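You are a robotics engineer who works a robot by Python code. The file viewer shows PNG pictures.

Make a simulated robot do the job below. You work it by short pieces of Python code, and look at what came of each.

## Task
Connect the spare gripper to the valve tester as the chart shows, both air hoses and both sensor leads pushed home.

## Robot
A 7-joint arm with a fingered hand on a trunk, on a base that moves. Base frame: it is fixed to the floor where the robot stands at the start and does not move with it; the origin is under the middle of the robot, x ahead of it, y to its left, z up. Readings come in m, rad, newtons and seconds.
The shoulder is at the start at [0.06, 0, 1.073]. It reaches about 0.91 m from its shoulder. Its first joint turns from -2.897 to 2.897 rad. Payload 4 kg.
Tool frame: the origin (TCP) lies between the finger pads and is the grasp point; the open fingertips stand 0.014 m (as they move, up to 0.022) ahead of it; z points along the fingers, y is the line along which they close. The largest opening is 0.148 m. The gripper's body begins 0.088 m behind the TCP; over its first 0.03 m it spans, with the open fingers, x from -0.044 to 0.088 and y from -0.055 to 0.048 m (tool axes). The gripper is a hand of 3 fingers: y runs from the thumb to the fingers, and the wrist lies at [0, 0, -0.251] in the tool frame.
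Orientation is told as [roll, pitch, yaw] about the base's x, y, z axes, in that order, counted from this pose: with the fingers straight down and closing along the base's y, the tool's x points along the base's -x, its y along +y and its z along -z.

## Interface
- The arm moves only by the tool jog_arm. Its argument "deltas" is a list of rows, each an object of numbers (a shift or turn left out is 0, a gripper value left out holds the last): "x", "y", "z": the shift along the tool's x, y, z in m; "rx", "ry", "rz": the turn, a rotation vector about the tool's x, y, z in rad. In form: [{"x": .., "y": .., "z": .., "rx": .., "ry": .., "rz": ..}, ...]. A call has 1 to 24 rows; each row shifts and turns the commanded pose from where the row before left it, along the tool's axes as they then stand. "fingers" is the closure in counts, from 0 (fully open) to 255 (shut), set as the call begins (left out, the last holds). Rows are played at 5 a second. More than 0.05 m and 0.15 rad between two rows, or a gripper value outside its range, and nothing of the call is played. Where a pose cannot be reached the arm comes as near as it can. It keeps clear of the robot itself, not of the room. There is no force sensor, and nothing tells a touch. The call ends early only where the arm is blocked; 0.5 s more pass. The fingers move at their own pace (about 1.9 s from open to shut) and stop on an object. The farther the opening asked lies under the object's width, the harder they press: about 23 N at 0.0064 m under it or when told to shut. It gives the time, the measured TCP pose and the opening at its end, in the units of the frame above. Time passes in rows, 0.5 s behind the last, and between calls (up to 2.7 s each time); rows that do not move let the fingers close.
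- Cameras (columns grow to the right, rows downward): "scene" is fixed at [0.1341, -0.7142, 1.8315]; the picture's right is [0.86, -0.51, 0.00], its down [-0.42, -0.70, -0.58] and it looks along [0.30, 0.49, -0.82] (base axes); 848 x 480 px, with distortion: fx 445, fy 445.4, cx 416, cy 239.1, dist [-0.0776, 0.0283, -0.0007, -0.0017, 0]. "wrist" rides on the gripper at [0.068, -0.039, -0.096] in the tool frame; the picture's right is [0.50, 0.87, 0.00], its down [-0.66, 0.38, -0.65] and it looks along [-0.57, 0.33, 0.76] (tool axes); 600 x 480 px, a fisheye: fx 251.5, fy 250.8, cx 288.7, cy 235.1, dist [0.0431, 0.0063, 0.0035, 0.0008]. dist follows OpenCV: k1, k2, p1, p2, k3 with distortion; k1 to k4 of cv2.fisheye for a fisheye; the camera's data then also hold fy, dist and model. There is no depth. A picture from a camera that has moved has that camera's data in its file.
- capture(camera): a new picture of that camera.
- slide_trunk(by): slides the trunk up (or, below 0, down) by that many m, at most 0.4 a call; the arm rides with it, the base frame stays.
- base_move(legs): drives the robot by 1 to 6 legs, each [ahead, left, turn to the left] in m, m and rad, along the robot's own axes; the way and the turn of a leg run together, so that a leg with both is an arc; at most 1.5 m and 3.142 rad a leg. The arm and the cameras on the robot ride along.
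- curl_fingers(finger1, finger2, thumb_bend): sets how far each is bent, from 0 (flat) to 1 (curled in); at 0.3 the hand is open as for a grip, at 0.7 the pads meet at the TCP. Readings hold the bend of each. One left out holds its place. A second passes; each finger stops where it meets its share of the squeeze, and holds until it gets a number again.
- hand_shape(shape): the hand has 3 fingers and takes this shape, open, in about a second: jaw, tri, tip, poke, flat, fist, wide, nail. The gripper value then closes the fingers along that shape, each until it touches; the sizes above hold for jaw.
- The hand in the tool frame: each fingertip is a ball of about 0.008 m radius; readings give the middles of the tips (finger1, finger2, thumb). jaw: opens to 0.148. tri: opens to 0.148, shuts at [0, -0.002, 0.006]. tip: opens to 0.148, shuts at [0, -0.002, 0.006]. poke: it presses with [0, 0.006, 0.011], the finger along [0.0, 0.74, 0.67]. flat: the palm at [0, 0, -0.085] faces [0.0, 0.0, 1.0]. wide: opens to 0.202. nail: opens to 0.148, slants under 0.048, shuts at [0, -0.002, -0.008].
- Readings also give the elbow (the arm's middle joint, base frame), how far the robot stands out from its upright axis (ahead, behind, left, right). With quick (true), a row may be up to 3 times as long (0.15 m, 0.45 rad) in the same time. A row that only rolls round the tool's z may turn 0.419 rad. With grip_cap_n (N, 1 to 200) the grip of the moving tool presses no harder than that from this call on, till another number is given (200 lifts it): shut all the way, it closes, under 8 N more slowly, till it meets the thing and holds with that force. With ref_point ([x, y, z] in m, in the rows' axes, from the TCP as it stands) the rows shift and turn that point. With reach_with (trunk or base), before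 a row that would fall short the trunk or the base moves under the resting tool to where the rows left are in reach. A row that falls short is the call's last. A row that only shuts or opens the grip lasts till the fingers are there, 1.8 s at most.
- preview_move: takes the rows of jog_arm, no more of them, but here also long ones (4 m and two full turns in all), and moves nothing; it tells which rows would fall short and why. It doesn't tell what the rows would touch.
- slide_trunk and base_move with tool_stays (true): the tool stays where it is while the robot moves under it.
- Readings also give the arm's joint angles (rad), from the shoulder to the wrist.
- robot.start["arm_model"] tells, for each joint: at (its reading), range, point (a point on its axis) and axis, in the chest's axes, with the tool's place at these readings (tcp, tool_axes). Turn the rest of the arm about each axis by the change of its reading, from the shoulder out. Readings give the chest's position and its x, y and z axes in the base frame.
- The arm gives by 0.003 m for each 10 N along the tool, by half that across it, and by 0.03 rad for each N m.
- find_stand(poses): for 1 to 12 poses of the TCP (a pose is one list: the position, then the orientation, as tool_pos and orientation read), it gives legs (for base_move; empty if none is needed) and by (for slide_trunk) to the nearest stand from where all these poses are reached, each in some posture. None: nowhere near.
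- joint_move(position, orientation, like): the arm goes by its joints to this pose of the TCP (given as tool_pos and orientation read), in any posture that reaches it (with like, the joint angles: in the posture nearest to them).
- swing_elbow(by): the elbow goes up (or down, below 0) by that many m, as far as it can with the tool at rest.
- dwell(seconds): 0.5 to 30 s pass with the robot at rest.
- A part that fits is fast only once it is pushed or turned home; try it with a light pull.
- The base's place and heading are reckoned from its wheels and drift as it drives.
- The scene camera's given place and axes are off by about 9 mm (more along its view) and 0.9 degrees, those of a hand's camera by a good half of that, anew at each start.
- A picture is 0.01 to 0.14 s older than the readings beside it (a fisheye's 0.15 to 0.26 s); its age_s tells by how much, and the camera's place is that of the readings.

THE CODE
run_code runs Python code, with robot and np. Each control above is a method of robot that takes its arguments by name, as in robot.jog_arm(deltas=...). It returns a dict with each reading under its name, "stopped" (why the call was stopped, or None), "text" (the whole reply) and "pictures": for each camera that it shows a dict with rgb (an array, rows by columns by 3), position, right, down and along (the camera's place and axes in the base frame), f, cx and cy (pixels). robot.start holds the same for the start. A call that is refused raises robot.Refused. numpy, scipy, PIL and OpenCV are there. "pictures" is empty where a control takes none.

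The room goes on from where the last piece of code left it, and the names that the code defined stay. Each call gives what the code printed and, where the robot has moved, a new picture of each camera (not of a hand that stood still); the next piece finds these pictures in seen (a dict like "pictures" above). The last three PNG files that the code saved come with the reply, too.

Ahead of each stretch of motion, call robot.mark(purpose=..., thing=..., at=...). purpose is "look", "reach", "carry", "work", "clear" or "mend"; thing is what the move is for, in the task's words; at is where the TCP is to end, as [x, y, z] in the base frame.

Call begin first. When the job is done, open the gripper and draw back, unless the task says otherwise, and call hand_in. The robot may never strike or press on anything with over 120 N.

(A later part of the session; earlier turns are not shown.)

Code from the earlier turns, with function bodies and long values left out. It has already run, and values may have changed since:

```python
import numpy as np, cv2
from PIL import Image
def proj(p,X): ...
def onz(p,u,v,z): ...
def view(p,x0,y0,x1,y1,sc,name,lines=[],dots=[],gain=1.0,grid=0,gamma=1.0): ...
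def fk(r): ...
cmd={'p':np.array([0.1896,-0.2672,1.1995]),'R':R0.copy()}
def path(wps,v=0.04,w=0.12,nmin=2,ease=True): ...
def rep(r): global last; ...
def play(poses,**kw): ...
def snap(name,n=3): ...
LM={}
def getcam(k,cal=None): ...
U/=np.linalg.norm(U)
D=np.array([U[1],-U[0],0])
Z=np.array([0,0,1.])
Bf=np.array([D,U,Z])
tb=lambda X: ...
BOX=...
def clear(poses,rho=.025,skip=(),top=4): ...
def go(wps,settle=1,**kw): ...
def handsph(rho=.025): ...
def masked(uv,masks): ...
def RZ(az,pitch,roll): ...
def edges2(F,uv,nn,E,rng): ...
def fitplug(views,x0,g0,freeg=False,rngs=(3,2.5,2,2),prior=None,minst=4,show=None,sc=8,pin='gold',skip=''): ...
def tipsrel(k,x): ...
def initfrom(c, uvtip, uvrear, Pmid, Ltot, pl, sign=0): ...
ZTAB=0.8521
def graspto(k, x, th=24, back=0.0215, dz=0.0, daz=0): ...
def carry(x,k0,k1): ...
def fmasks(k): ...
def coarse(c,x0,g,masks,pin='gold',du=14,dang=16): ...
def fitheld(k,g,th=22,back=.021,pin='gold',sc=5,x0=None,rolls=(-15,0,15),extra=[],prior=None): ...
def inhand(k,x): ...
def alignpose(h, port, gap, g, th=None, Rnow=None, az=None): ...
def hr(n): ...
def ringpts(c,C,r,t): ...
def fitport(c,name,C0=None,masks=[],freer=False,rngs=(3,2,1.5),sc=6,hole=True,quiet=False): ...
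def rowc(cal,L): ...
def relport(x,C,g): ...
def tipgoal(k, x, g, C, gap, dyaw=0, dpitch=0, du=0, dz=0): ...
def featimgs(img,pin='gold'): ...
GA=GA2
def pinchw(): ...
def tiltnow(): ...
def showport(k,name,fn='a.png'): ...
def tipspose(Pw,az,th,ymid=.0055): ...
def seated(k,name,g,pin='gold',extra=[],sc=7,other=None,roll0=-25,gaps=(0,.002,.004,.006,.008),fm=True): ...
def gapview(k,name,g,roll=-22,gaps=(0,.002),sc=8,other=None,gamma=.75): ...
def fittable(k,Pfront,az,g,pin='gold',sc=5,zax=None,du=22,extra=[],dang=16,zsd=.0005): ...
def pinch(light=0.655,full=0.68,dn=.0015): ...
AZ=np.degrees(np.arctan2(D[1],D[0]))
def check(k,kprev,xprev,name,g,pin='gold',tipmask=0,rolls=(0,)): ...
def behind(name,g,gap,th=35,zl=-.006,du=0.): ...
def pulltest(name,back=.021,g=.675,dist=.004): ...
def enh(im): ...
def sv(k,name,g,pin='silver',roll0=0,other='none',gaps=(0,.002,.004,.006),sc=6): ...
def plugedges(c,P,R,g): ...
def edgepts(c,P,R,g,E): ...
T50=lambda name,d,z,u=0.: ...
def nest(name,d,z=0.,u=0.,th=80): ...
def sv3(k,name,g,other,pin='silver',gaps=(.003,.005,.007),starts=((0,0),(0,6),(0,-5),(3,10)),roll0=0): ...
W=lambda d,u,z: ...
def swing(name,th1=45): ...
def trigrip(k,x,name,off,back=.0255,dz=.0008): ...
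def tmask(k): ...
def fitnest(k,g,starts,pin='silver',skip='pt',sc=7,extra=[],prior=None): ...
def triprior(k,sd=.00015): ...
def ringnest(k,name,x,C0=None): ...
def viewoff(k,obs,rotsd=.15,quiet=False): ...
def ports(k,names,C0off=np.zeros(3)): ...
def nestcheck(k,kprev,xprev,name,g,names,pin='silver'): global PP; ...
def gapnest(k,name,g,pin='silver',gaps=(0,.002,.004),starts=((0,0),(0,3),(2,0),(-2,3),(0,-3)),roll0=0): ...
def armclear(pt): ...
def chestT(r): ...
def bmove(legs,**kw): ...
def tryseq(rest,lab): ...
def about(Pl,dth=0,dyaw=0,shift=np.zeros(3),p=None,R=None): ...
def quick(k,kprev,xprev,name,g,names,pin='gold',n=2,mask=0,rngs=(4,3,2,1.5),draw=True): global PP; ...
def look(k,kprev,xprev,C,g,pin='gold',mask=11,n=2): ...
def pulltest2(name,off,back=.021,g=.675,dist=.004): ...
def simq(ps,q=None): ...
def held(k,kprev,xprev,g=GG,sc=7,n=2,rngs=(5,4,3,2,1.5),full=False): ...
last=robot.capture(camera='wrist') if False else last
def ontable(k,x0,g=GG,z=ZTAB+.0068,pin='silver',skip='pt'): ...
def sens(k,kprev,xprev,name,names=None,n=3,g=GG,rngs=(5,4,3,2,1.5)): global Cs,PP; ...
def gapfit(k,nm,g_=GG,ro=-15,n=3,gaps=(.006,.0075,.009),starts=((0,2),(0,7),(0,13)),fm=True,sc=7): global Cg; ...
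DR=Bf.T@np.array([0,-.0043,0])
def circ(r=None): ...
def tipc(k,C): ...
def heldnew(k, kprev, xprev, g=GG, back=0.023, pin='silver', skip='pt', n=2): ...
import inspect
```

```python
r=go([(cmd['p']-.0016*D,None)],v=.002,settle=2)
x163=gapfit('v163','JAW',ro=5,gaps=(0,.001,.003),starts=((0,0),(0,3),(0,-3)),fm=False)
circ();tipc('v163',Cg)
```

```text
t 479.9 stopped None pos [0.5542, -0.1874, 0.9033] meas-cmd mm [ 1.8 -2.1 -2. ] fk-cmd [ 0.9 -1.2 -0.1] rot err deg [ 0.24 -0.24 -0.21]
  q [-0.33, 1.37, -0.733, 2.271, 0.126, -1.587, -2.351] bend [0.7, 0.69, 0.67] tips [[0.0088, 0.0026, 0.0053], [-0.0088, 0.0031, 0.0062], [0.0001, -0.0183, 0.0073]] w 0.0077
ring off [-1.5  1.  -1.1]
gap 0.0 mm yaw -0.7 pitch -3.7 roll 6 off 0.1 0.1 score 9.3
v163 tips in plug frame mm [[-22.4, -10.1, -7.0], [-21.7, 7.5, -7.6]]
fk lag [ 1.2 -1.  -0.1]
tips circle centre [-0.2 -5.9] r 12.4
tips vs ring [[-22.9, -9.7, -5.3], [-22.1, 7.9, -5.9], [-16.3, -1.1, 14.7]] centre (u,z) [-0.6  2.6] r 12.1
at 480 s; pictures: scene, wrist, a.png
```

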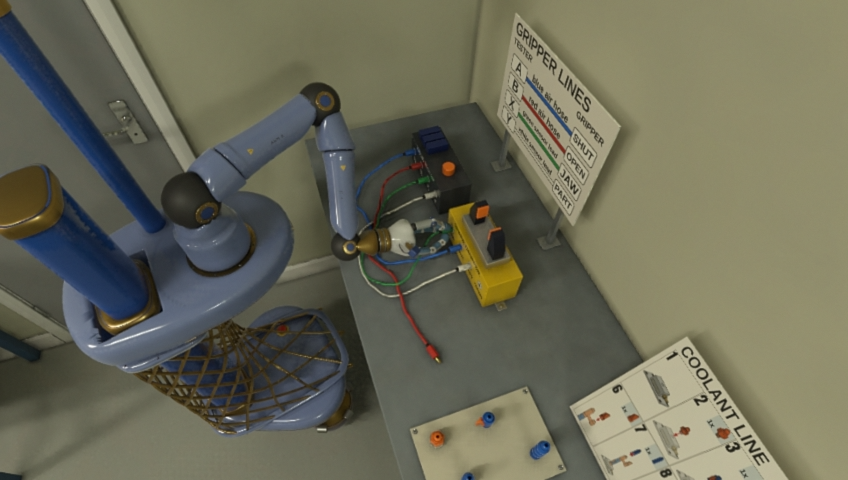

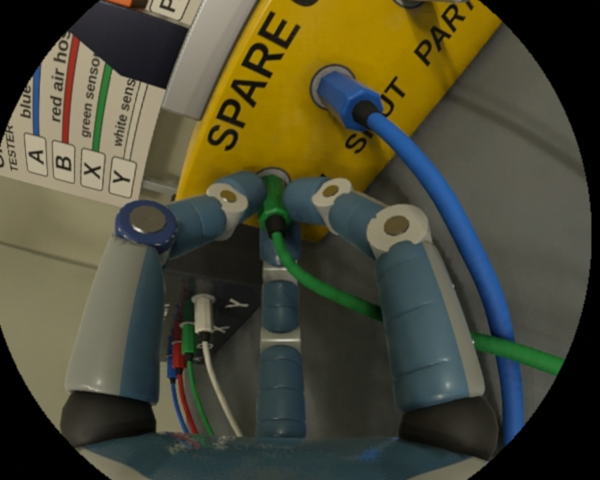

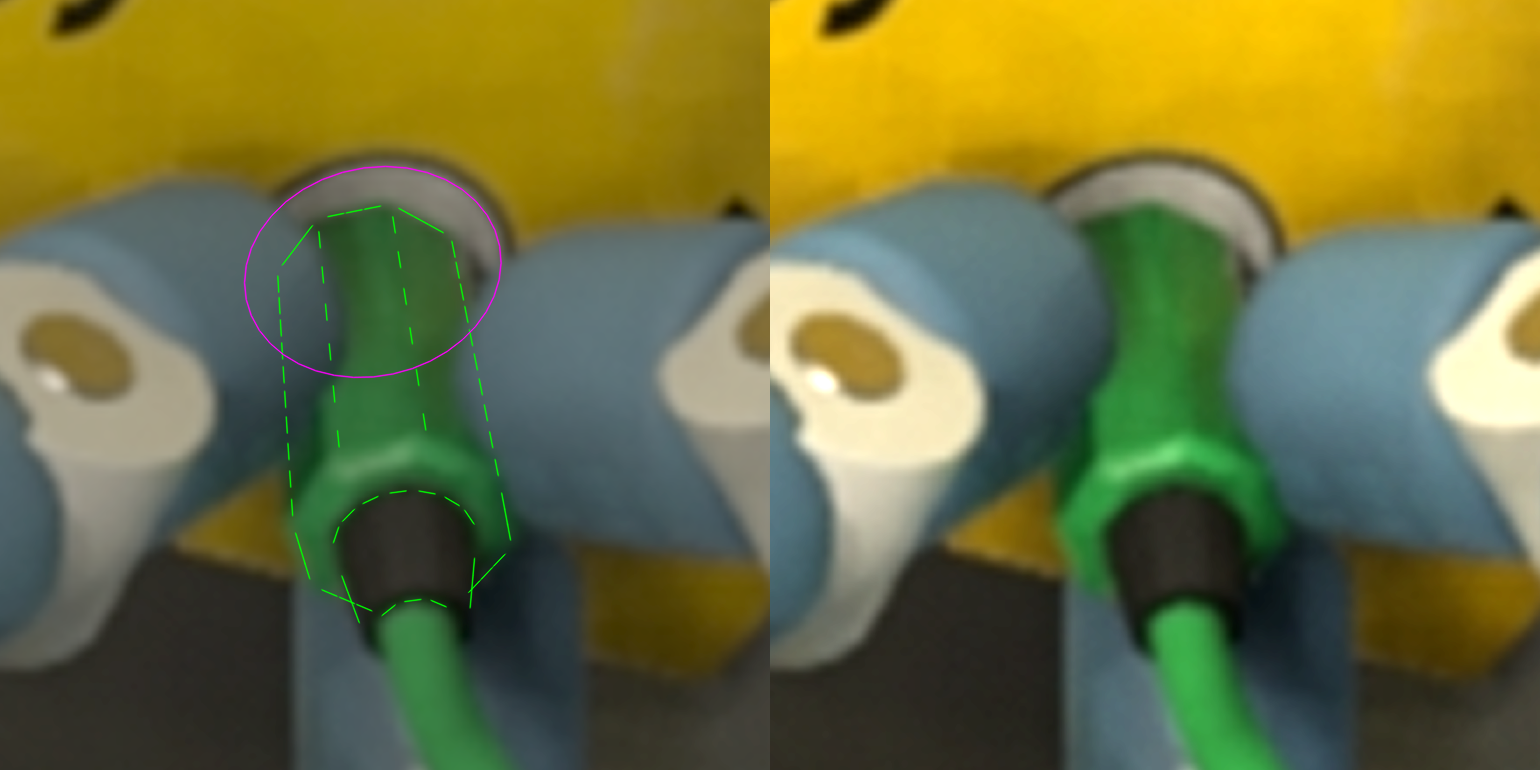

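```python
snap('v163s')
c=getcam('v163s.s')
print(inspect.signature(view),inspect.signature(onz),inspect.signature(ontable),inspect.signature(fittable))
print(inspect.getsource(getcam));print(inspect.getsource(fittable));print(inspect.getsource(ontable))
Image.fromarray(view(c,340,200,500,380,6,None)).save('a.png')
Image.fromarray(view(c,410,330,455,375,20,None)).save('b.png')
```

```text
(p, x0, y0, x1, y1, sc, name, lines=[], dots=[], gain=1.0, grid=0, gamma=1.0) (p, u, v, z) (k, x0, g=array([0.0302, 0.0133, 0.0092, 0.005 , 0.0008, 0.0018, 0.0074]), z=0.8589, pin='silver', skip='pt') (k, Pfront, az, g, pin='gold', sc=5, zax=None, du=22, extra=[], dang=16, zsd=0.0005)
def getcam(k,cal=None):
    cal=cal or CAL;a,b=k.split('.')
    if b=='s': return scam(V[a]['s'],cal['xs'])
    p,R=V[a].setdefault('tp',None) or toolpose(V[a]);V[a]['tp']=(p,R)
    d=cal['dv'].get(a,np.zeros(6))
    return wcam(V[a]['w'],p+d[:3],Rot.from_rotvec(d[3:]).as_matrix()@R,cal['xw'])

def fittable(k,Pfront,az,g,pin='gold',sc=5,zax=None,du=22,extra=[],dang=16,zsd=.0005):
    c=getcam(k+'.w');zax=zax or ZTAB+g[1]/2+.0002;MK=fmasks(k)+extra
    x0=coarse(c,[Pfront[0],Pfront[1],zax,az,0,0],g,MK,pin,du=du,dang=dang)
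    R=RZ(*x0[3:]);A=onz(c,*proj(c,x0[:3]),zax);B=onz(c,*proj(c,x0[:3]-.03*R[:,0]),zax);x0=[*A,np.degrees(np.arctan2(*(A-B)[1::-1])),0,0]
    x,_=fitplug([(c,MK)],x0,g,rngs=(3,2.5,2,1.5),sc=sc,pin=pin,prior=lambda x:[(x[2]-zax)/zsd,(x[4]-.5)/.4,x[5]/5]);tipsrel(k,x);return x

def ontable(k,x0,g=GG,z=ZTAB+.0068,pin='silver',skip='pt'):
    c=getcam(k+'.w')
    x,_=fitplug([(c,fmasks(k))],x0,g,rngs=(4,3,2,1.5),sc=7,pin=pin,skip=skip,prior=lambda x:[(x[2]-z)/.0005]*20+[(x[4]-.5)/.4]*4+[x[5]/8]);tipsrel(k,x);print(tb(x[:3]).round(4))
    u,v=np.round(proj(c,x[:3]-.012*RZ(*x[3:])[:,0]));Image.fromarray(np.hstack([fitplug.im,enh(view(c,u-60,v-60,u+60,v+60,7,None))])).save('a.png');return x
at 480 s; pictures: a.png, b.png
```

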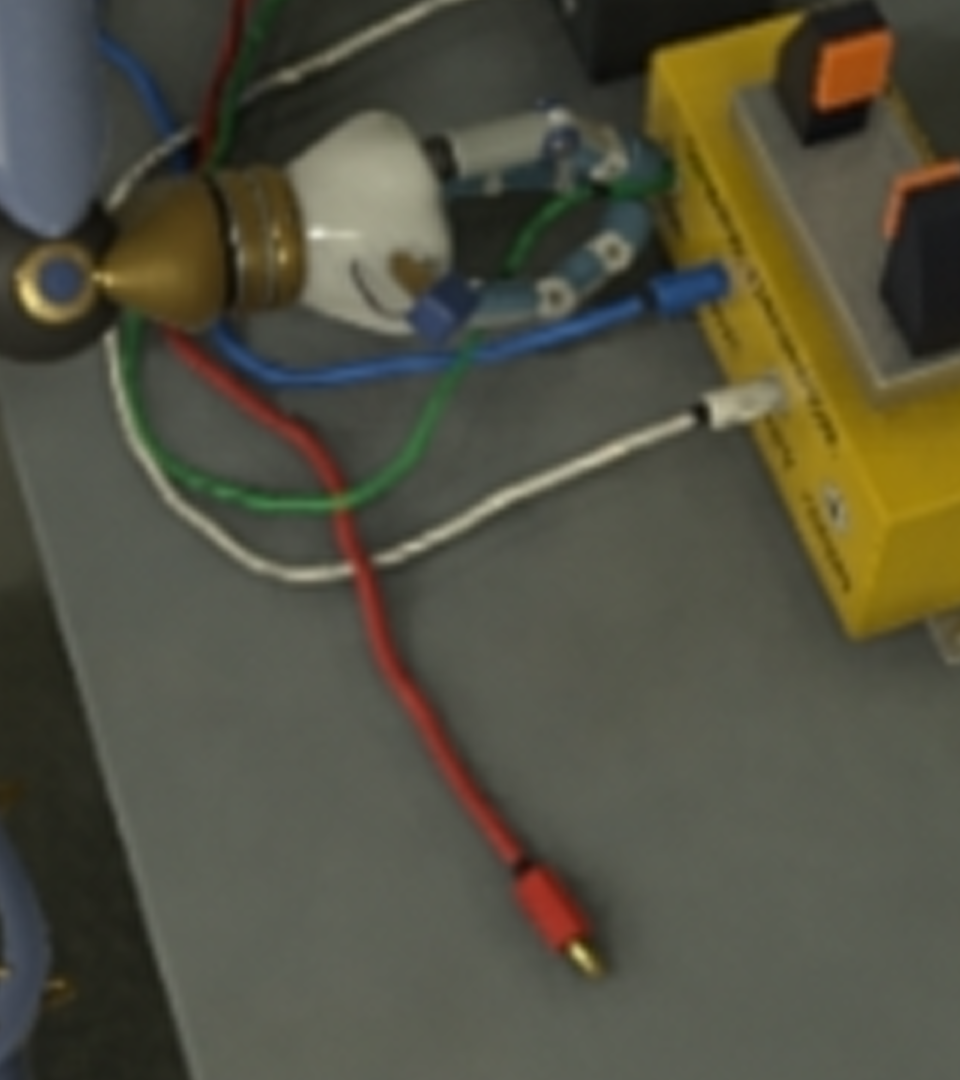

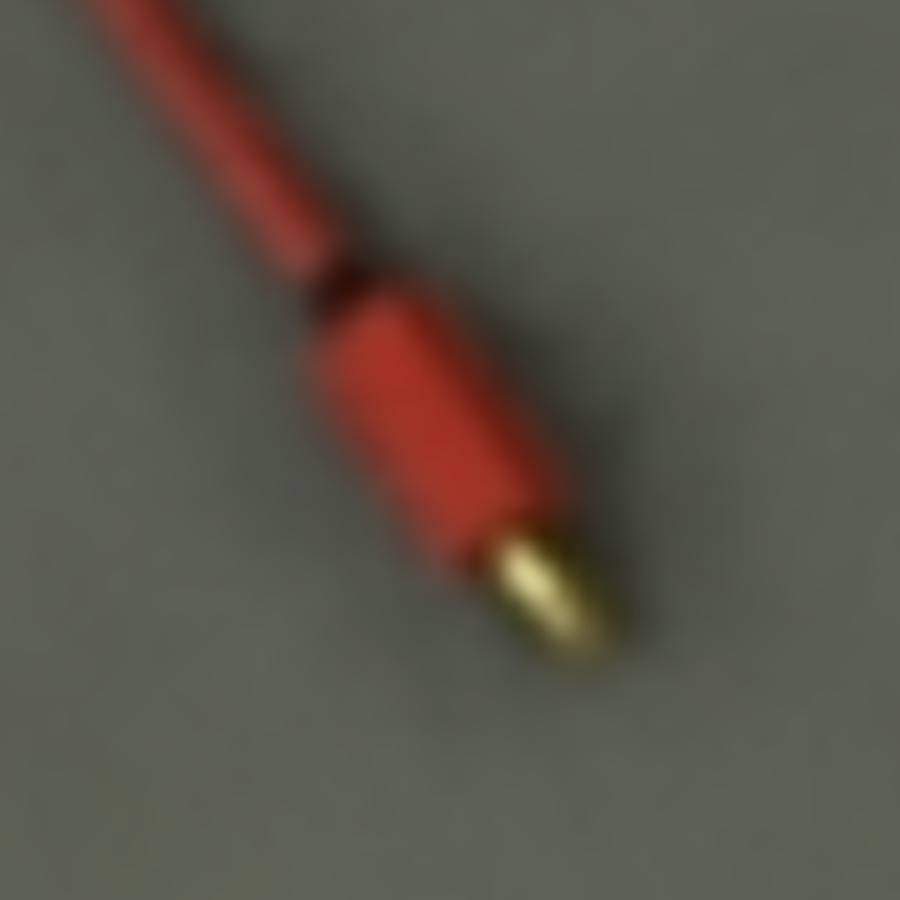

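```python
c=getcam('v163s.s')
def sp(u,v,z=ZTAB+.0077): return onz(c,u,v,z)+DR
print(DR)
Fr=sp(410+510/20-.5,330+540/20-.5);Re=sp(410+360/20-.5,330+305/20-.5);Tp=sp(410+595/20-.5,330+655/20-.5)
print(tb(Fr).round(4),tb(Re).round(4),tb(Tp).round(4),np.linalg.norm(Fr-Re))
a_=Tp-Re;azr=np.degrees(np.arctan2(a_[1],a_[0]));print(azr)
for uv in [(520,860),(440,750),(380,650),(345,520),(300,430),(170,335)]:
    print(tb(sp(340+uv[0]/6-.5,200+uv[1]/6-.5,ZTAB+.004)).round(3))
```

```text
[-0.0009 -0.0042  0.    ]
[-0.1511 -0.1147  0.0072] [-0.1577 -0.0829  0.0072] [-0.1467 -0.1303  0.0072] 0.03246700724916574
-89.70893534926934
[-0.158 -0.076  0.003]
[-0.173 -0.023  0.003]
[-0.182  0.026  0.003]
[-0.177  0.087  0.003]
[-0.182  0.134  0.003]
[-0.222  0.198  0.003]
at 480 s; pictures: none, as the robot has not moved
```

```python
BOX['plugJAW']=([-0.04,tb(LM['JAW'])[1]-.008,.046],[0,tb(LM['JAW'])[1]+.008,.064])
aR=RZ(azr,0,0)[:,0]
hov=tipspose(Fr-.024*aR+.034*Z,azr,29,ymid=.010)
mid=tipspose(W(-.115,.03,.15),AZ-38,38,ymid=.006)
wps=[(cmd['p']-.012*D+.002*Z,None), nest('JAW',-.048,.014,th=74), nest('JAW',-.062,.06,th=52),tipspose(W(-.075,.15,.15),AZ-8,45,ymid=.004),mid,tipspose(Fr-.035*aR+.075*Z,azr+4,30,ymid=.01),hov]
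ps=path(wps,v=.035,w=.12);print(len(ps))
out=simq(ps)
for i in range(0,len(out),3): print(i,out[i][0].round(2),armclear(out[i][1]),tb(out[i][1][3]).round(2))
print(out[-1][0].round(2))
clear(ps[4:],skip=('plugJAW',))
print([ (j['range']) for j in robot.start['arm_model']['joints']] if 'joints' in robot.start['arm_model'] else robot.start['arm_model'].keys())
# carry
ps2=[]
for s in np.linspace(0,1,12):
    Pw=(1-s)*(Fr-.024*aR+.04*Z)+s*(LM['OPEN']-.058*D+.002*Z)
    ps2.append(tipspose(Pw,azr+(AZ-azr)*s,29,ymid=.008))
ps2.append(tipspose(LM['OPEN']-.028*D,AZ,35,ymid=.006))
o2=simq(ps2,out[-1][0])
for q,pt in o2: print(q.round(2),armclear(pt))
clear(ps2)
```

```text
19
0 [-0.34  1.37 -0.73  2.31  0.13 -1.62 -2.35] [('table', np.float64(0.069)), ('plugJAW', np.float64(0.208))] [-0.25  0.4   0.34]
3 [-0.48  1.08 -1.02  2.46 -0.37 -1.29 -2.24] [('table', np.float64(0.185)), ('plugJAW', np.float64(0.247))] [-0.3   0.42  0.44]
6 [-0.62  0.74 -1.27  2.4  -0.94 -0.74 -1.91] [('jaws', np.float64(0.26)), ('table', np.float64(0.294))] [-0.37  0.4   0.54]
9 [-0.5   0.67 -1.24  2.34 -1.1  -0.49 -1.6 ] [('jaws', np.float64(0.26)), ('rail', np.float64(0.301))] [-0.36  0.36  0.56]
12 [-0.25  0.6  -1.08  2.23 -1.52 -0.25 -1.05] [('jaws', np.float64(0.249)), ('rail', np.float64(0.293))] [-0.35  0.31  0.57]
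15 [-0.11  0.87 -1.11  2.08 -1.8  -0.4  -0.46] [('jaws', np.float64(0.214)), ('rail', np.float64(0.255))] [-0.29  0.3   0.51]
18 [-0.02  1.07 -1.06  1.95 -1.8  -0.46 -0.22] [('jaws', np.float64(0.171)), ('rail', np.float64(0.203))] [-0.25  0.29  0.45]
[-0.02  1.07 -1.06  1.95 -1.8  -0.46 -0.22]
clear [('table', (0.0314, 'f22', 14)), ('plugSHUT', (0.0468, 'f12', 0)), ('yellow', (0.06, 'f22', 0)), ('rail', (0.0729, 'f12', 0))]
dict_keys(['at', 'range', 'point', 'axis', 'slides', 'tcp', 'tool_axes'])
[-0.03  1.07 -1.07  1.95 -1.81 -0.47 -0.2 ] [('jaws', np.float64(0.173)), ('rail', np.float64(0.206))]
[-0.    1.   -1.01  1.98 -1.74 -0.41 -0.42] [('jaws', np.float64(0.178)), ('rail', np.float64(0.211))]
[ 0.03  0.93 -0.94  2.   -1.65 -0.37 -0.65] [('jaws', np.float64(0.182)), ('rail', np.float64(0.215))]
[ 0.07  0.89 -0.88  2.01 -1.55 -0.35 -0.89] [('jaws', np.float64(0.185)), ('rail', np.float64(0.218))]
[ 0.09  0.86 -0.86  2.02 -1.46 -0.38 -1.1 ] [('jaws', np.float64(0.188)), ('rail', np.float64(0.22))]
[ 0.1   0.86 -0.85  2.02 -1.41 -0.43 -1.26] [('jaws', np.float64(0.19)), ('rail', np.float64(0.222))]
[ 0.11  0.85 -0.85  2.01 -1.38 -0.49 -1.39] [('jaws', np.float64(0.19)), ('rail', np.float64(0.222))]
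[ 0.12  0.86 -0.85  2.   -1.39 -0.55 -1.5 ] [('jaws', np.float64(0.189)), ('rail', np.float64(0.222))]
[ 0.13  0.86 -0.84  1.98 -1.4  -0.61 -1.59] [('jaws', np.float64(0.186)), ('rail', np.float64(0.22))]
[ 0.15  0.86 -0.83  1.96 -1.44 -0.66 -1.67] [('jaws', np.float64(0.182)), ('rail', np.float64(0.217))]
[ 0.17  0.87 -0.82  1.92 -1.47 -0.72 -1.74] [('jaws', np.float64(0.177)), ('rail', np.float64(0.212))]
[ 0.19  0.88 -0.81  1.88 -1.52 -0.78 -1.8 ] [('jaws', np.float64(0.17)), ('rail', np.float64(0.207))]
[ 0.23  0.9  -0.75  1.86 -1.35 -0.78 -1.93] [('jaws', np.float64(0.159)), ('rail', np.float64(0.192))]
clear [('plugPART', (0.0073, 'f21', 12)), ('yellow', (0.0233, 'th0', 12)), ('rail', (0.034, 'th0', 12)), ('table', (0.0365, 'f22', 0))]
at 480 s; pictures: none, as the robot has not moved
```

```python
tgt=nest('JAW',-.062,.06,th=52)
robot.mark(purpose='clear',thing='green sensor lead plug in JAW',at=tgt[0].tolist())
rep(robot.curl_fingers(finger1=.62,finger2=.62,thumb_bend=.615))
r=go([(cmd['p']-.012*D+.002*Z,None), nest('JAW',-.048,.014,th=74), tgt],v=.015,w=.1,settle=2)
snap('v164')
```

```text
t 481.1 stopped None pos [0.5527, -0.1873, 0.9037] meas-cmd mm [ 0.3 -2.  -1.6] fk-cmd [-0.3 -0.6 -0.1] rot err deg [ 0.12 -0.27 -0.15]
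  q [-0.332, 1.37, -0.733, 2.274, 0.126, -1.587, -2.351] bend [0.62, 0.62, 0.61] tips [[0.0197, 0.0104, 0.0044], [-0.0192, 0.0115, 0.0048], [0.0006, -0.0251, 0.0066]] w 0.0261
t 483.1 stopped None pos [0.5151, -0.1796, 0.9703] meas-cmd mm [-1.1 -1.6 -0.9] fk-cmd [-1.5 -1.  -0.2] rot err deg [ 0.12 -0.23 -0.15]
  q [-0.522, 0.944, -1.126, 2.442, -0.634, -1.094, -2.159] bend [0.62, 0.62, 0.61] tips [[0.0197, 0.0116, 0.0051], [-0.0192, 0.0115, 0.0048], [0.0006, -0.0251, 0.0066]] w 0.0261
at 483 s; pictures: scene, wrist
```

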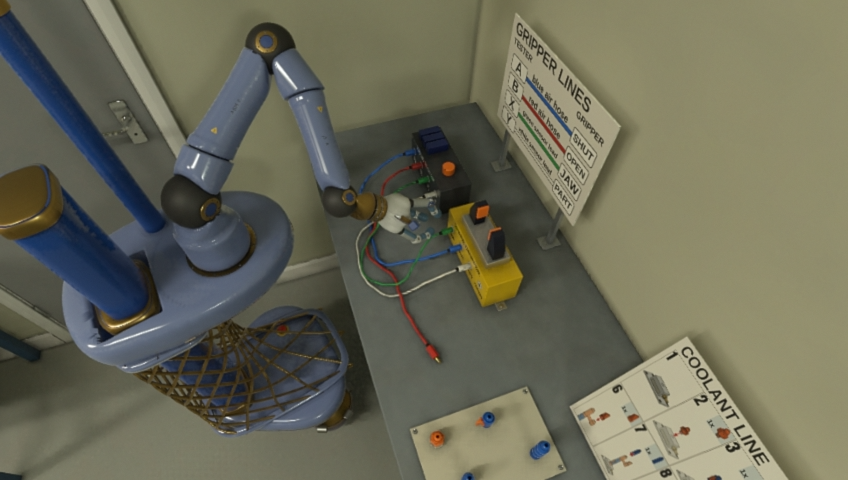

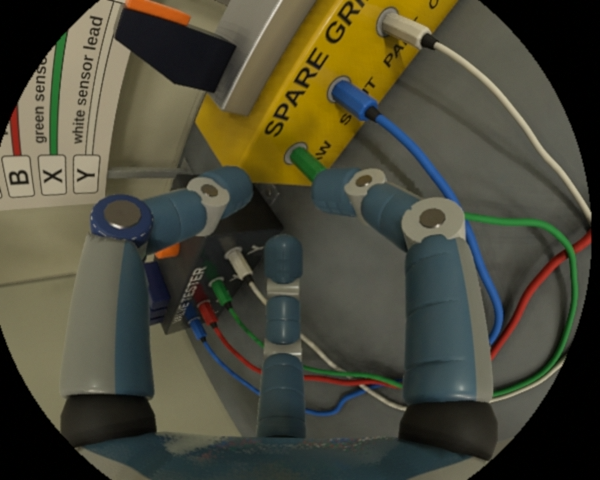

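```python
robot.mark(purpose='reach',thing='red air hose, free plug',at=hov[0].tolist())
rep(robot.curl_fingers(finger1=.63,finger2=.63,thumb_bend=1.0))
wps=[tipspose(W(-.08,.14,.135),AZ-9,46,ymid=.004),tipspose(W(-.118,.03,.135),AZ-38,38,ymid=.006),tipspose(Fr-.035*aR+.075*Z,azr+4,30,ymid=.01),hov]
ps=path(wps,v=.035,w=.12);clear(ps)
r=play(ps+[ps[-1]]*2)
snap('v165')
x165=fittable('v165',Fr,azr,GA);print(x165,tb(x165[:3]))
c=getcam('v165.w');u,v=np.round(proj(c,x165[:3]-.012*RZ(*x165[3:])[:,0]));Image.fromarray(enh(view(c,u-60,v-60,u+60,v+60,6,None))).save('b.png')
Image.fromarray(fitplug.im).save('a.png')
```

```text
t 484.4 stopped None pos [0.5153, -0.1794, 0.9703] meas-cmd mm [-0.9 -1.4 -0.9] fk-cmd [-1.4 -1.1 -0.2] rot err deg [ 0.14 -0.17 -0.15]
  q [-0.522, 0.946, -1.126, 2.442, -0.632, -1.096, -2.161] bend [0.63, 0.63, 1.0] tips [[0.0188, 0.0104, 0.0049], [-0.0186, 0.0098, 0.0054], [-0.0003, 0.0281, -0.0353]] w 0.0323
clear [('table', (0.0314, 'f22', 14)), ('plugJAW', (0.0495, 'f22', 0)), ('plugSHUT', (0.0537, 'f12', 0)), ('yellow', (0.0651, 'f22', 0))]
t 488.2 stopped None pos [0.371, -0.4234, 0.9006] meas-cmd mm [ 0.9 -0.6 -3.3] fk-cmd [ 0.4 -0.8 -2.5] rot err deg [ 0.35 -0.11 -0.12]
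  q [0.003, 1.047, -1.028, 1.944, -1.831, -0.433, -0.204] bend [0.63, 0.63, 1.0] tips [[0.0188, 0.0104, 0.0049], [-0.0186, 0.0098, 0.0054], [-0.0002, 0.0291, -0.0382]] w 0.0359
fit [  0.3699  -0.4413   0.8602 -88.5239   0.5348   5.1151] sd [0.32 0.22 0.67 0.48 0.44 1.37] med res 0.2 n [39]
v165 tips in plug frame mm [[-24.6, -17.5, 31.9], [-23.0, 19.9, 31.9]]
[  0.3699  -0.4413   0.8602 -88.5239   0.5348   5.1151] [-0.1513 -0.1151  0.0075]
at 488 s; pictures: scene, wrist, b.png, a.png
```

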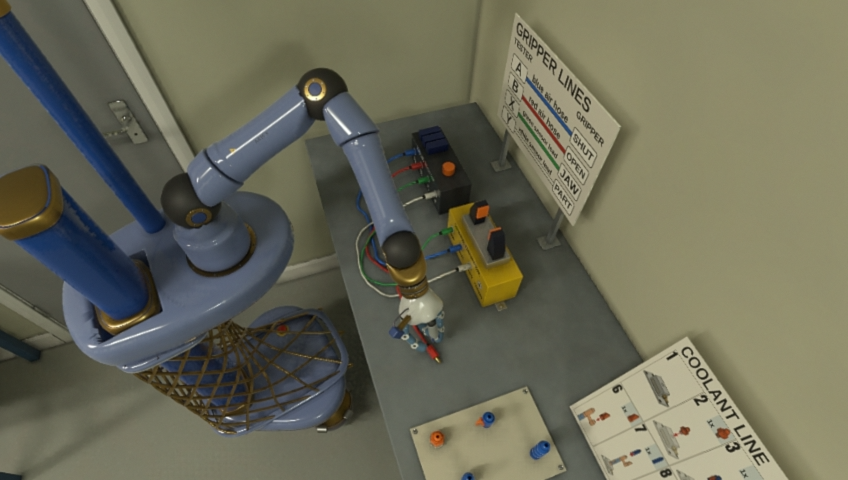

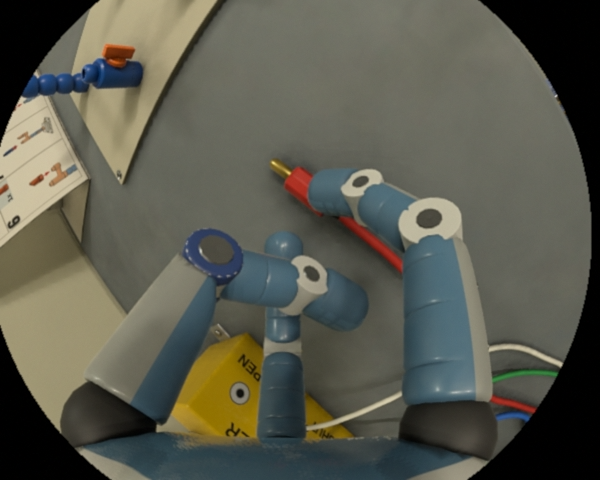

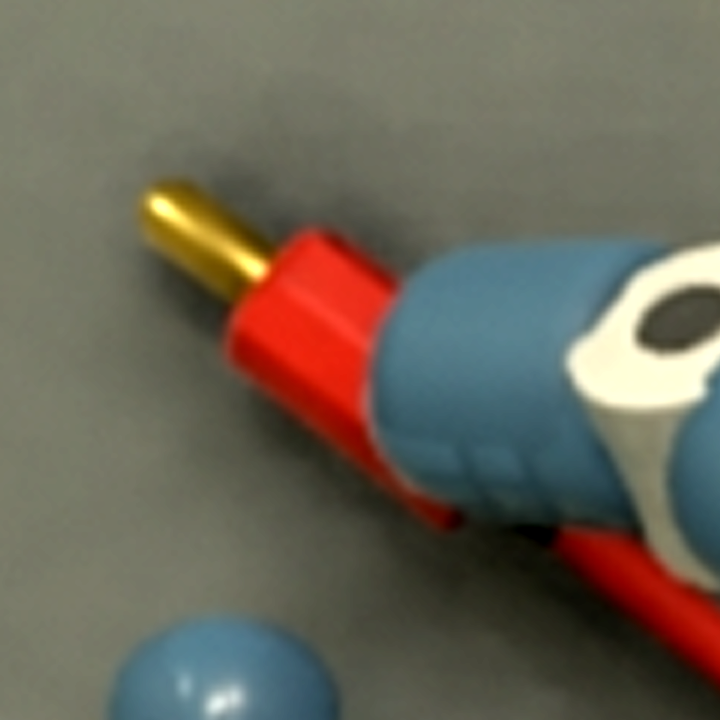

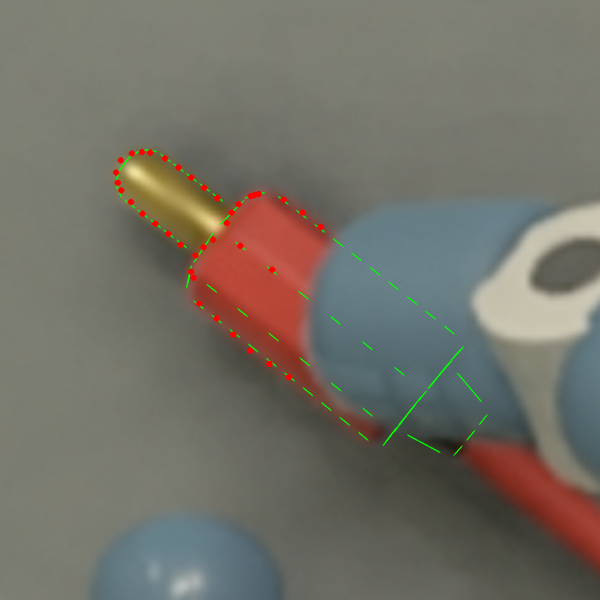

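```python
g1=graspto('v165',x165,29,back=.026,dz=.0035)
robot.mark(purpose='reach',thing='red air hose, free plug',at=g1[0].tolist())
r=go([g1],v=.008,w=.06,settle=1)
rep(robot.curl_fingers(finger1=.647,finger2=.647))
snap('v166')
x166=ontable('v166',x165,g=GA,z=ZTAB+.0077,pin='gold',skip='')
```

```text
t 489.8 stopped None pos [0.3687, -0.4217, 0.8729] meas-cmd mm [-0.4 -0.8 -2. ] fk-cmd [-0.1 -0.2 -2.7] rot err deg [ 0.3  -0.16 -0.22]
  q [0.058, 1.059, -0.93, 1.948, -1.717, -0.356, -0.326] bend [0.63, 0.63, 1.0] tips [[0.0188, 0.0104, 0.0049], [-0.0186, 0.0098, 0.0054], [-0.0002, 0.0291, -0.0382]] w 0.0357
t 490.6 stopped None pos [0.3688, -0.4217, 0.873] meas-cmd mm [-0.3 -0.8 -1.9] fk-cmd [-0.1 -0.2 -2.7] rot err deg [ 0.36 -0.16 -0.22]
  q [0.058, 1.059, -0.93, 1.948, -1.717, -0.356, -0.326] bend [0.64, 0.64, 1.0] tips [[0.0165, 0.0091, 0.0062], [-0.0172, 0.0102, 0.0068], [-0.0002, 0.0291, -0.0382]] w 0.0359
fit [  0.3696  -0.4413   0.8598 -88.1847   0.5863   5.9818] sd [0.09 0.05 0.12 0.27 0.23 0.68] med res 0.18 n [71]
v166 tips in plug frame mm [[-25.2, -16.4, 3.0], [-25.5, 17.3, 2.1]]
[-0.1516 -0.1151  0.0071]
at 491 s; pictures: scene, wrist, a.png
```

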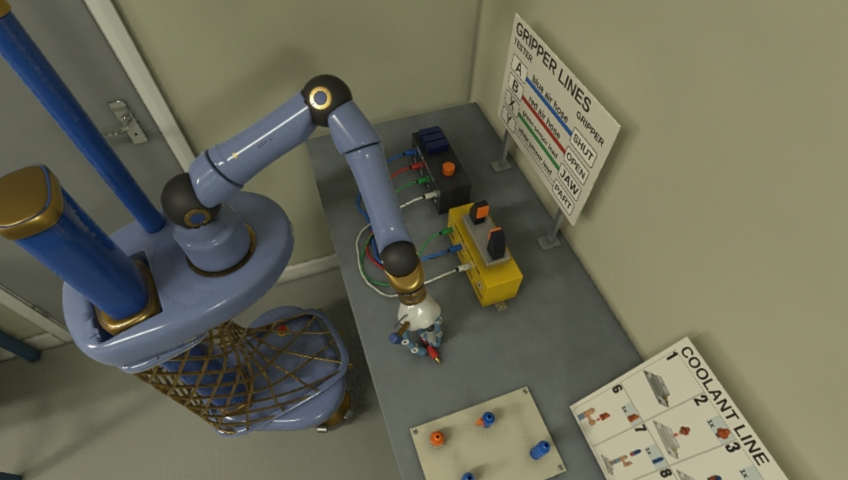

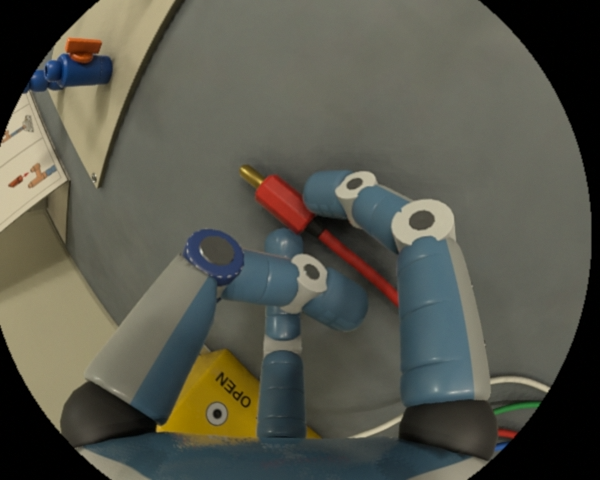

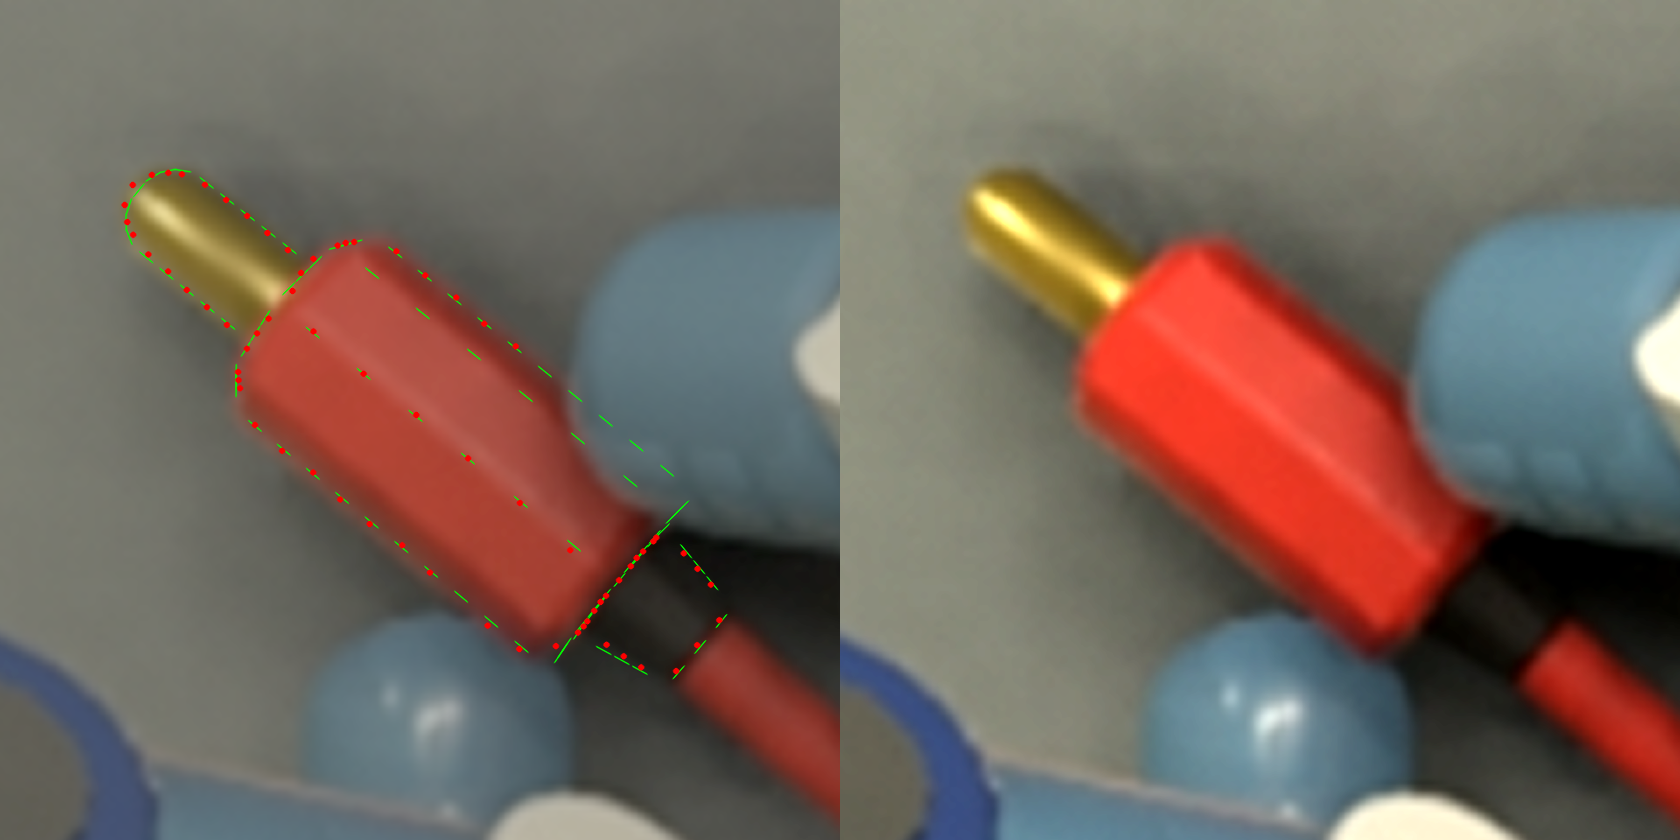

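```python
Rp=RZ(x166[3],0,0)
r=go([(cmd['p']-.0034*Z-.0004*Rp[:,1],None)],v=.003,settle=1)
rep(robot.curl_fingers(finger1=.678,finger2=.678))
snap('v167')
x167=ontable('v167',x166,g=GA,z=ZTAB+.0077,pin='gold',skip='')
```

```text
t 491.3 stopped None pos [0.3675, -0.4196, 0.8689] meas-cmd mm [-1.2  1.3 -2.6] fk-cmd [-0.9 -0.1 -2.5] rot err deg [ 0.36 -0.16 -0.22]
  q [0.063, 1.063, -0.922, 1.948, -1.707, -0.349, -0.337] bend [0.64, 0.64, 1.0] tips [[0.0165, 0.0091, 0.0062], [-0.0156, 0.0085, 0.0066], [-0.0002, 0.0291, -0.0382]] w 0.0359
t 492.6 stopped None pos [0.3673, -0.4229, 0.8705] meas-cmd mm [-1.4 -2.  -1. ] fk-cmd [-0.7 -0.6 -1.3] rot err deg [ 0.3  -0.16 -0.22]
  q [0.063, 1.061, -0.923, 1.948, -1.707, -0.349, -0.337] bend [0.67, 0.64, 1.0] tips [[0.011, 0.0086, 0.0067], [-0.0158, 0.0076, 0.0068], [-0.0002, 0.0291, -0.0382]] w 0.0356
fit [  0.3701  -0.4448   0.86   -88.2703   0.5793   4.323 ] sd [0.09 0.07 0.12 0.27 0.23 0.67] med res 0.15 n [64]
v167 tips in plug frame mm [[-27.7, -12.2, 1.1], [-26.6, 14.6, 1.5]]
[-0.1503 -0.1184  0.0073]
at 493 s; pictures: scene, wrist, a.png
```

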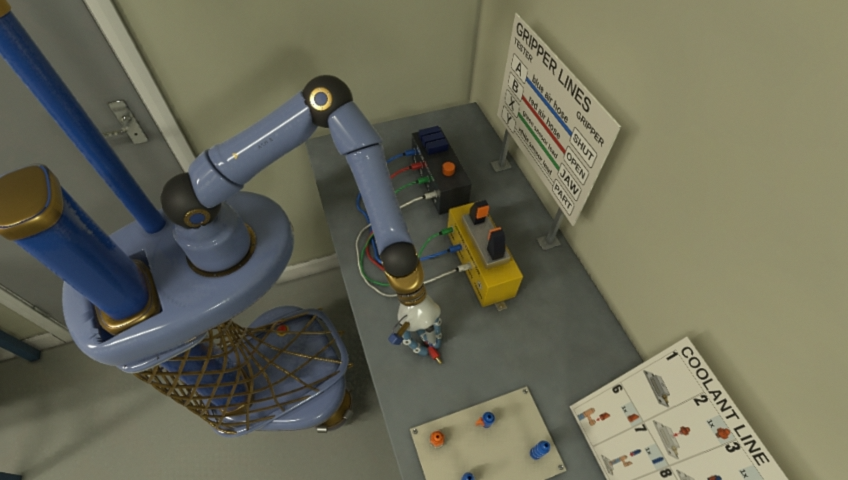

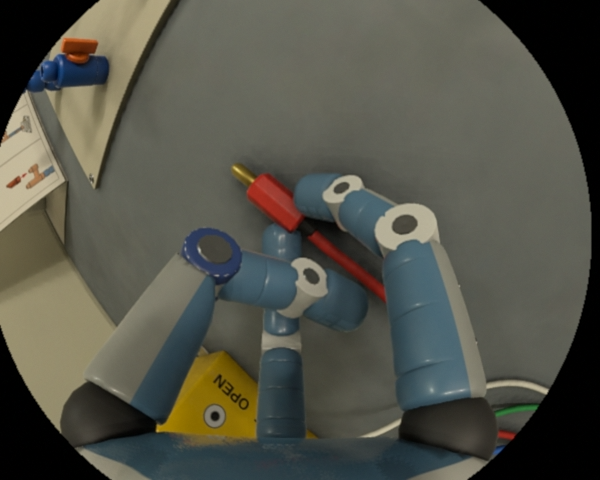

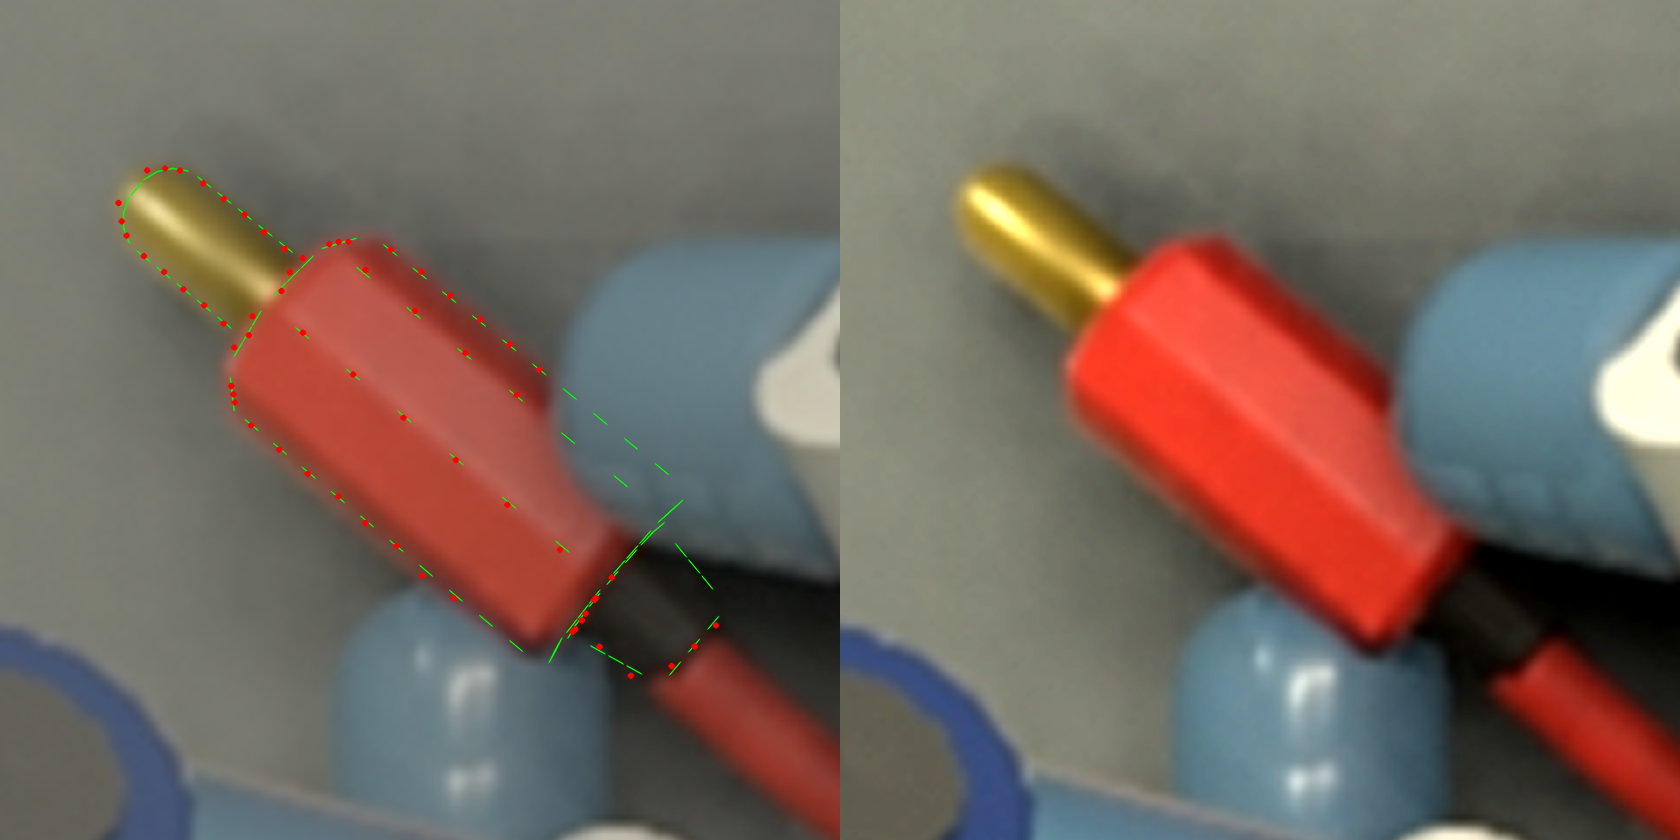

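```python
print(GA)
robot.mark(purpose='carry',thing='red air hose plug to OPEN',at=tipspose(LM['OPEN']-.04*D,AZ,29,ymid=.008)[0].tolist())
r=go([(cmd['p']+.028*Z+.003*(-aR),None)],v=.007,settle=2)
x168=heldnew('v168','v167',x167,g=GA,pin='gold',skip='',back=.026)
```

```text
[0.0304 0.015  0.0157 0.0072 0.0008 0.003  0.0072]
t 494.6 stopped None pos [0.3687, -0.4202, 0.8986] meas-cmd mm [ 0.  -2.3 -0.9] fk-cmd [-1.3 -0.8 -2.4] rot err deg [ 0.3  -0.16 -0.22]
  q [0.012, 1.026, -0.998, 1.969, -1.799, -0.4, -0.262] bend [0.67, 0.63, 1.0] tips [[0.011, 0.0086, 0.0058], [-0.0162, 0.0113, 0.0079], [-0.0002, 0.0291, -0.0382]] w 0.0349
fit [  0.3731  -0.4396   0.8855 -84.9736   1.2529  -3.2194] sd [0.2  0.13 0.31 0.57 0.85 0.66] med res 0.29 n [63]
v168 tips in plug frame mm [[-26.4, -14.3, 3.3], [-26.0, 13.0, 0.3]]
turn vs rigid [ 3.3  0.7 -7.5]
at 495 s; pictures: scene, wrist, a.png
```

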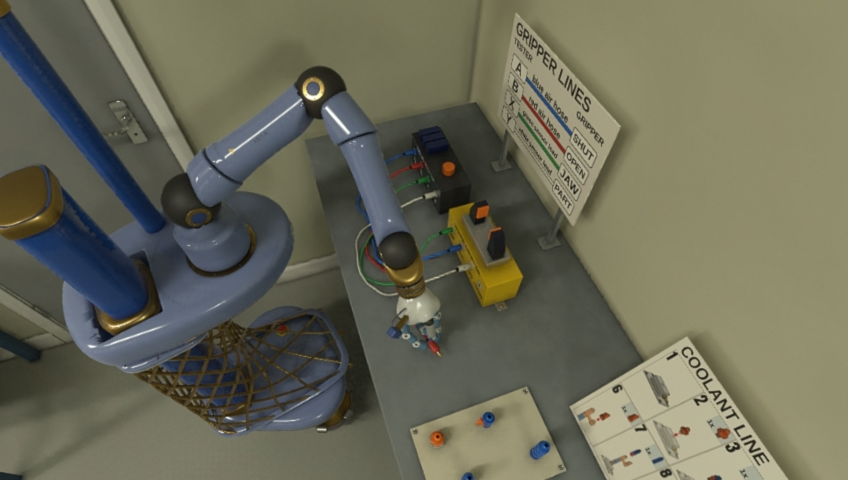

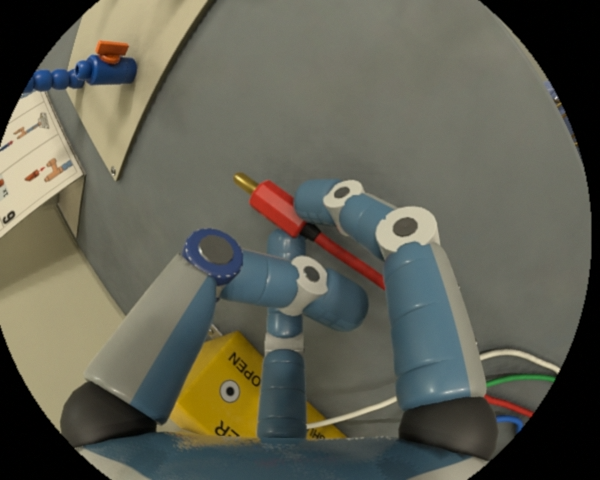

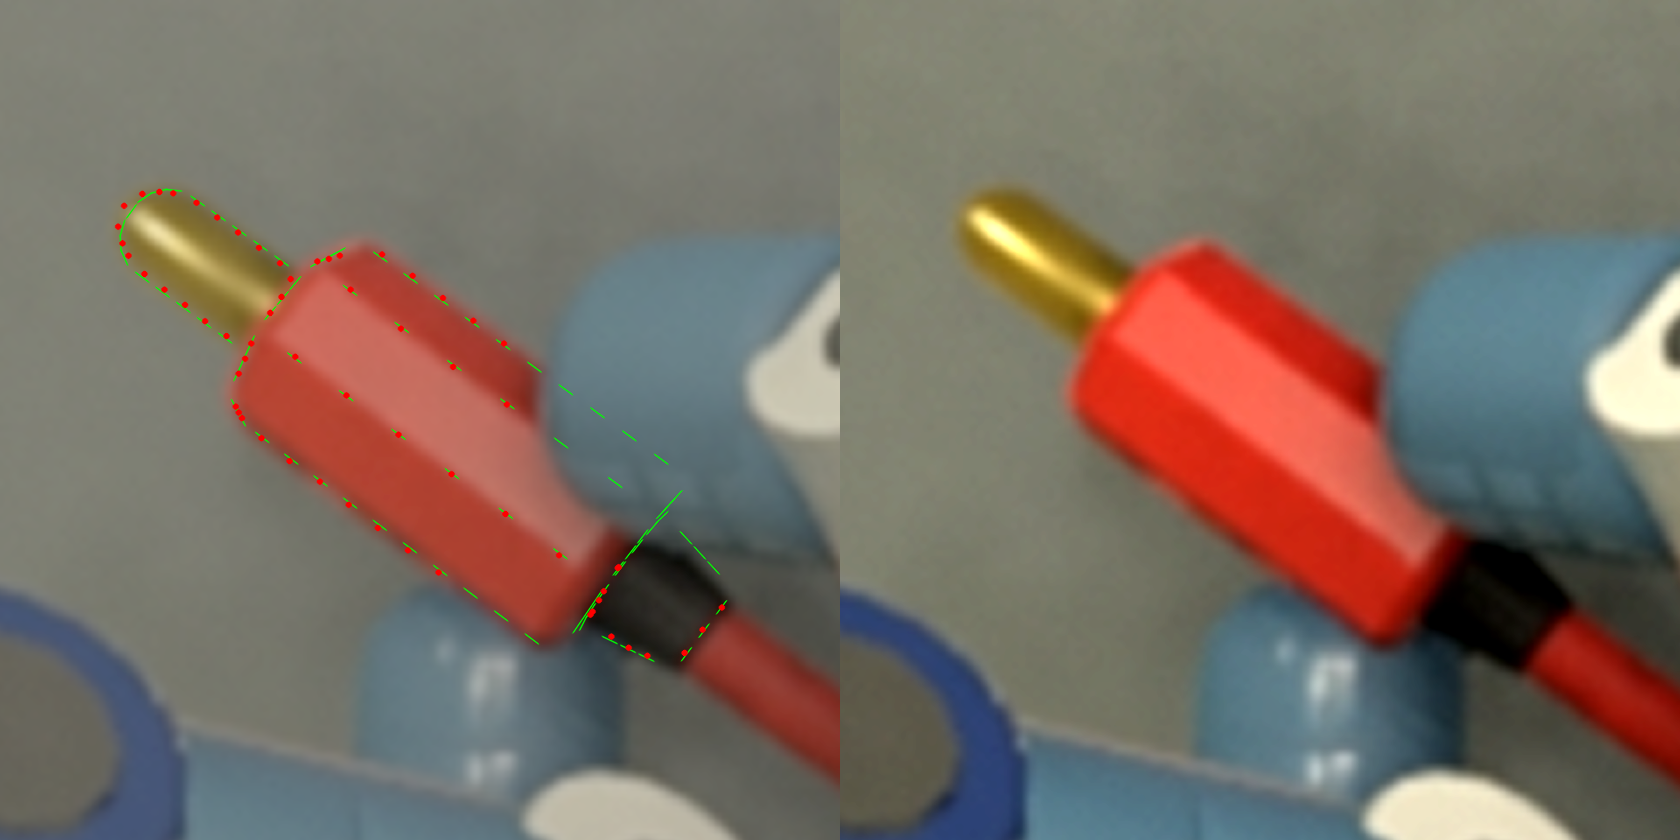

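```python
h=inhand('v168',x168)
end=alignpose(h,LM['OPEN']+.002*Z,.027,GA,th=29)
m1=tipspose(W(-.145,-.055,.052),azr+26,29,ymid=.01)
m2=tipspose(W(-.112,-.016,.06),azr+54,29,ymid=.01)
ps=path([m1,m2,end],v=.016,w=.09);print(len(ps));clear(ps)
o=simq(ps);print(o[-1][0].round(2))
r=play(ps+[ps[-1]]*2)
x169=heldnew('v169','v168',x168,g=GA,pin='gold',skip='',back=.026)
relport(x169,LM['OPEN'],GA)
```

```text
16
clear [('table', (0.0284, 'f22', 0)), ('plugPART', (0.0348, 'f22', 15)), ('yellow', (0.0537, 'th0', 15)), ('rail', (0.0642, 'th0', 15))]
[ 0.18  0.85 -0.81  1.9  -1.57 -0.73 -1.71]
t 498.3 stopped None pos [0.4797, -0.3527, 0.9209] meas-cmd mm [-0.5 -0.7 -1.1] fk-cmd [-1.3 -0.5 -2.3] rot err deg [ 0.23 -0.2  -0.17]
  q [0.171, 0.866, -0.829, 1.904, -1.548, -0.75, -1.723] bend [0.67, 0.63, 1.0] tips [[0.0099, 0.0077, 0.0059], [-0.0162, 0.0113, 0.0079], [-0.0002, 0.0291, -0.0382]] w 0.0346
fit [  0.4998  -0.3543   0.909  -14.0585   2.5978  -4.1868] sd [0.16 0.17 0.31 0.61 0.89 0.59] med res 0.19 n [59]
v169 tips in plug frame mm [[-24.9, -13.0, 3.4], [-26.1, 13.2, 0.1]]
turn vs rigid [-1.2  2.5 -1. ]
pin tip vs port (d,u,z) mm [-28.07  -1.93   2.15] yaw off -1.3 pitch 2.6
at 498 s; pictures: scene, wrist, a.png
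```

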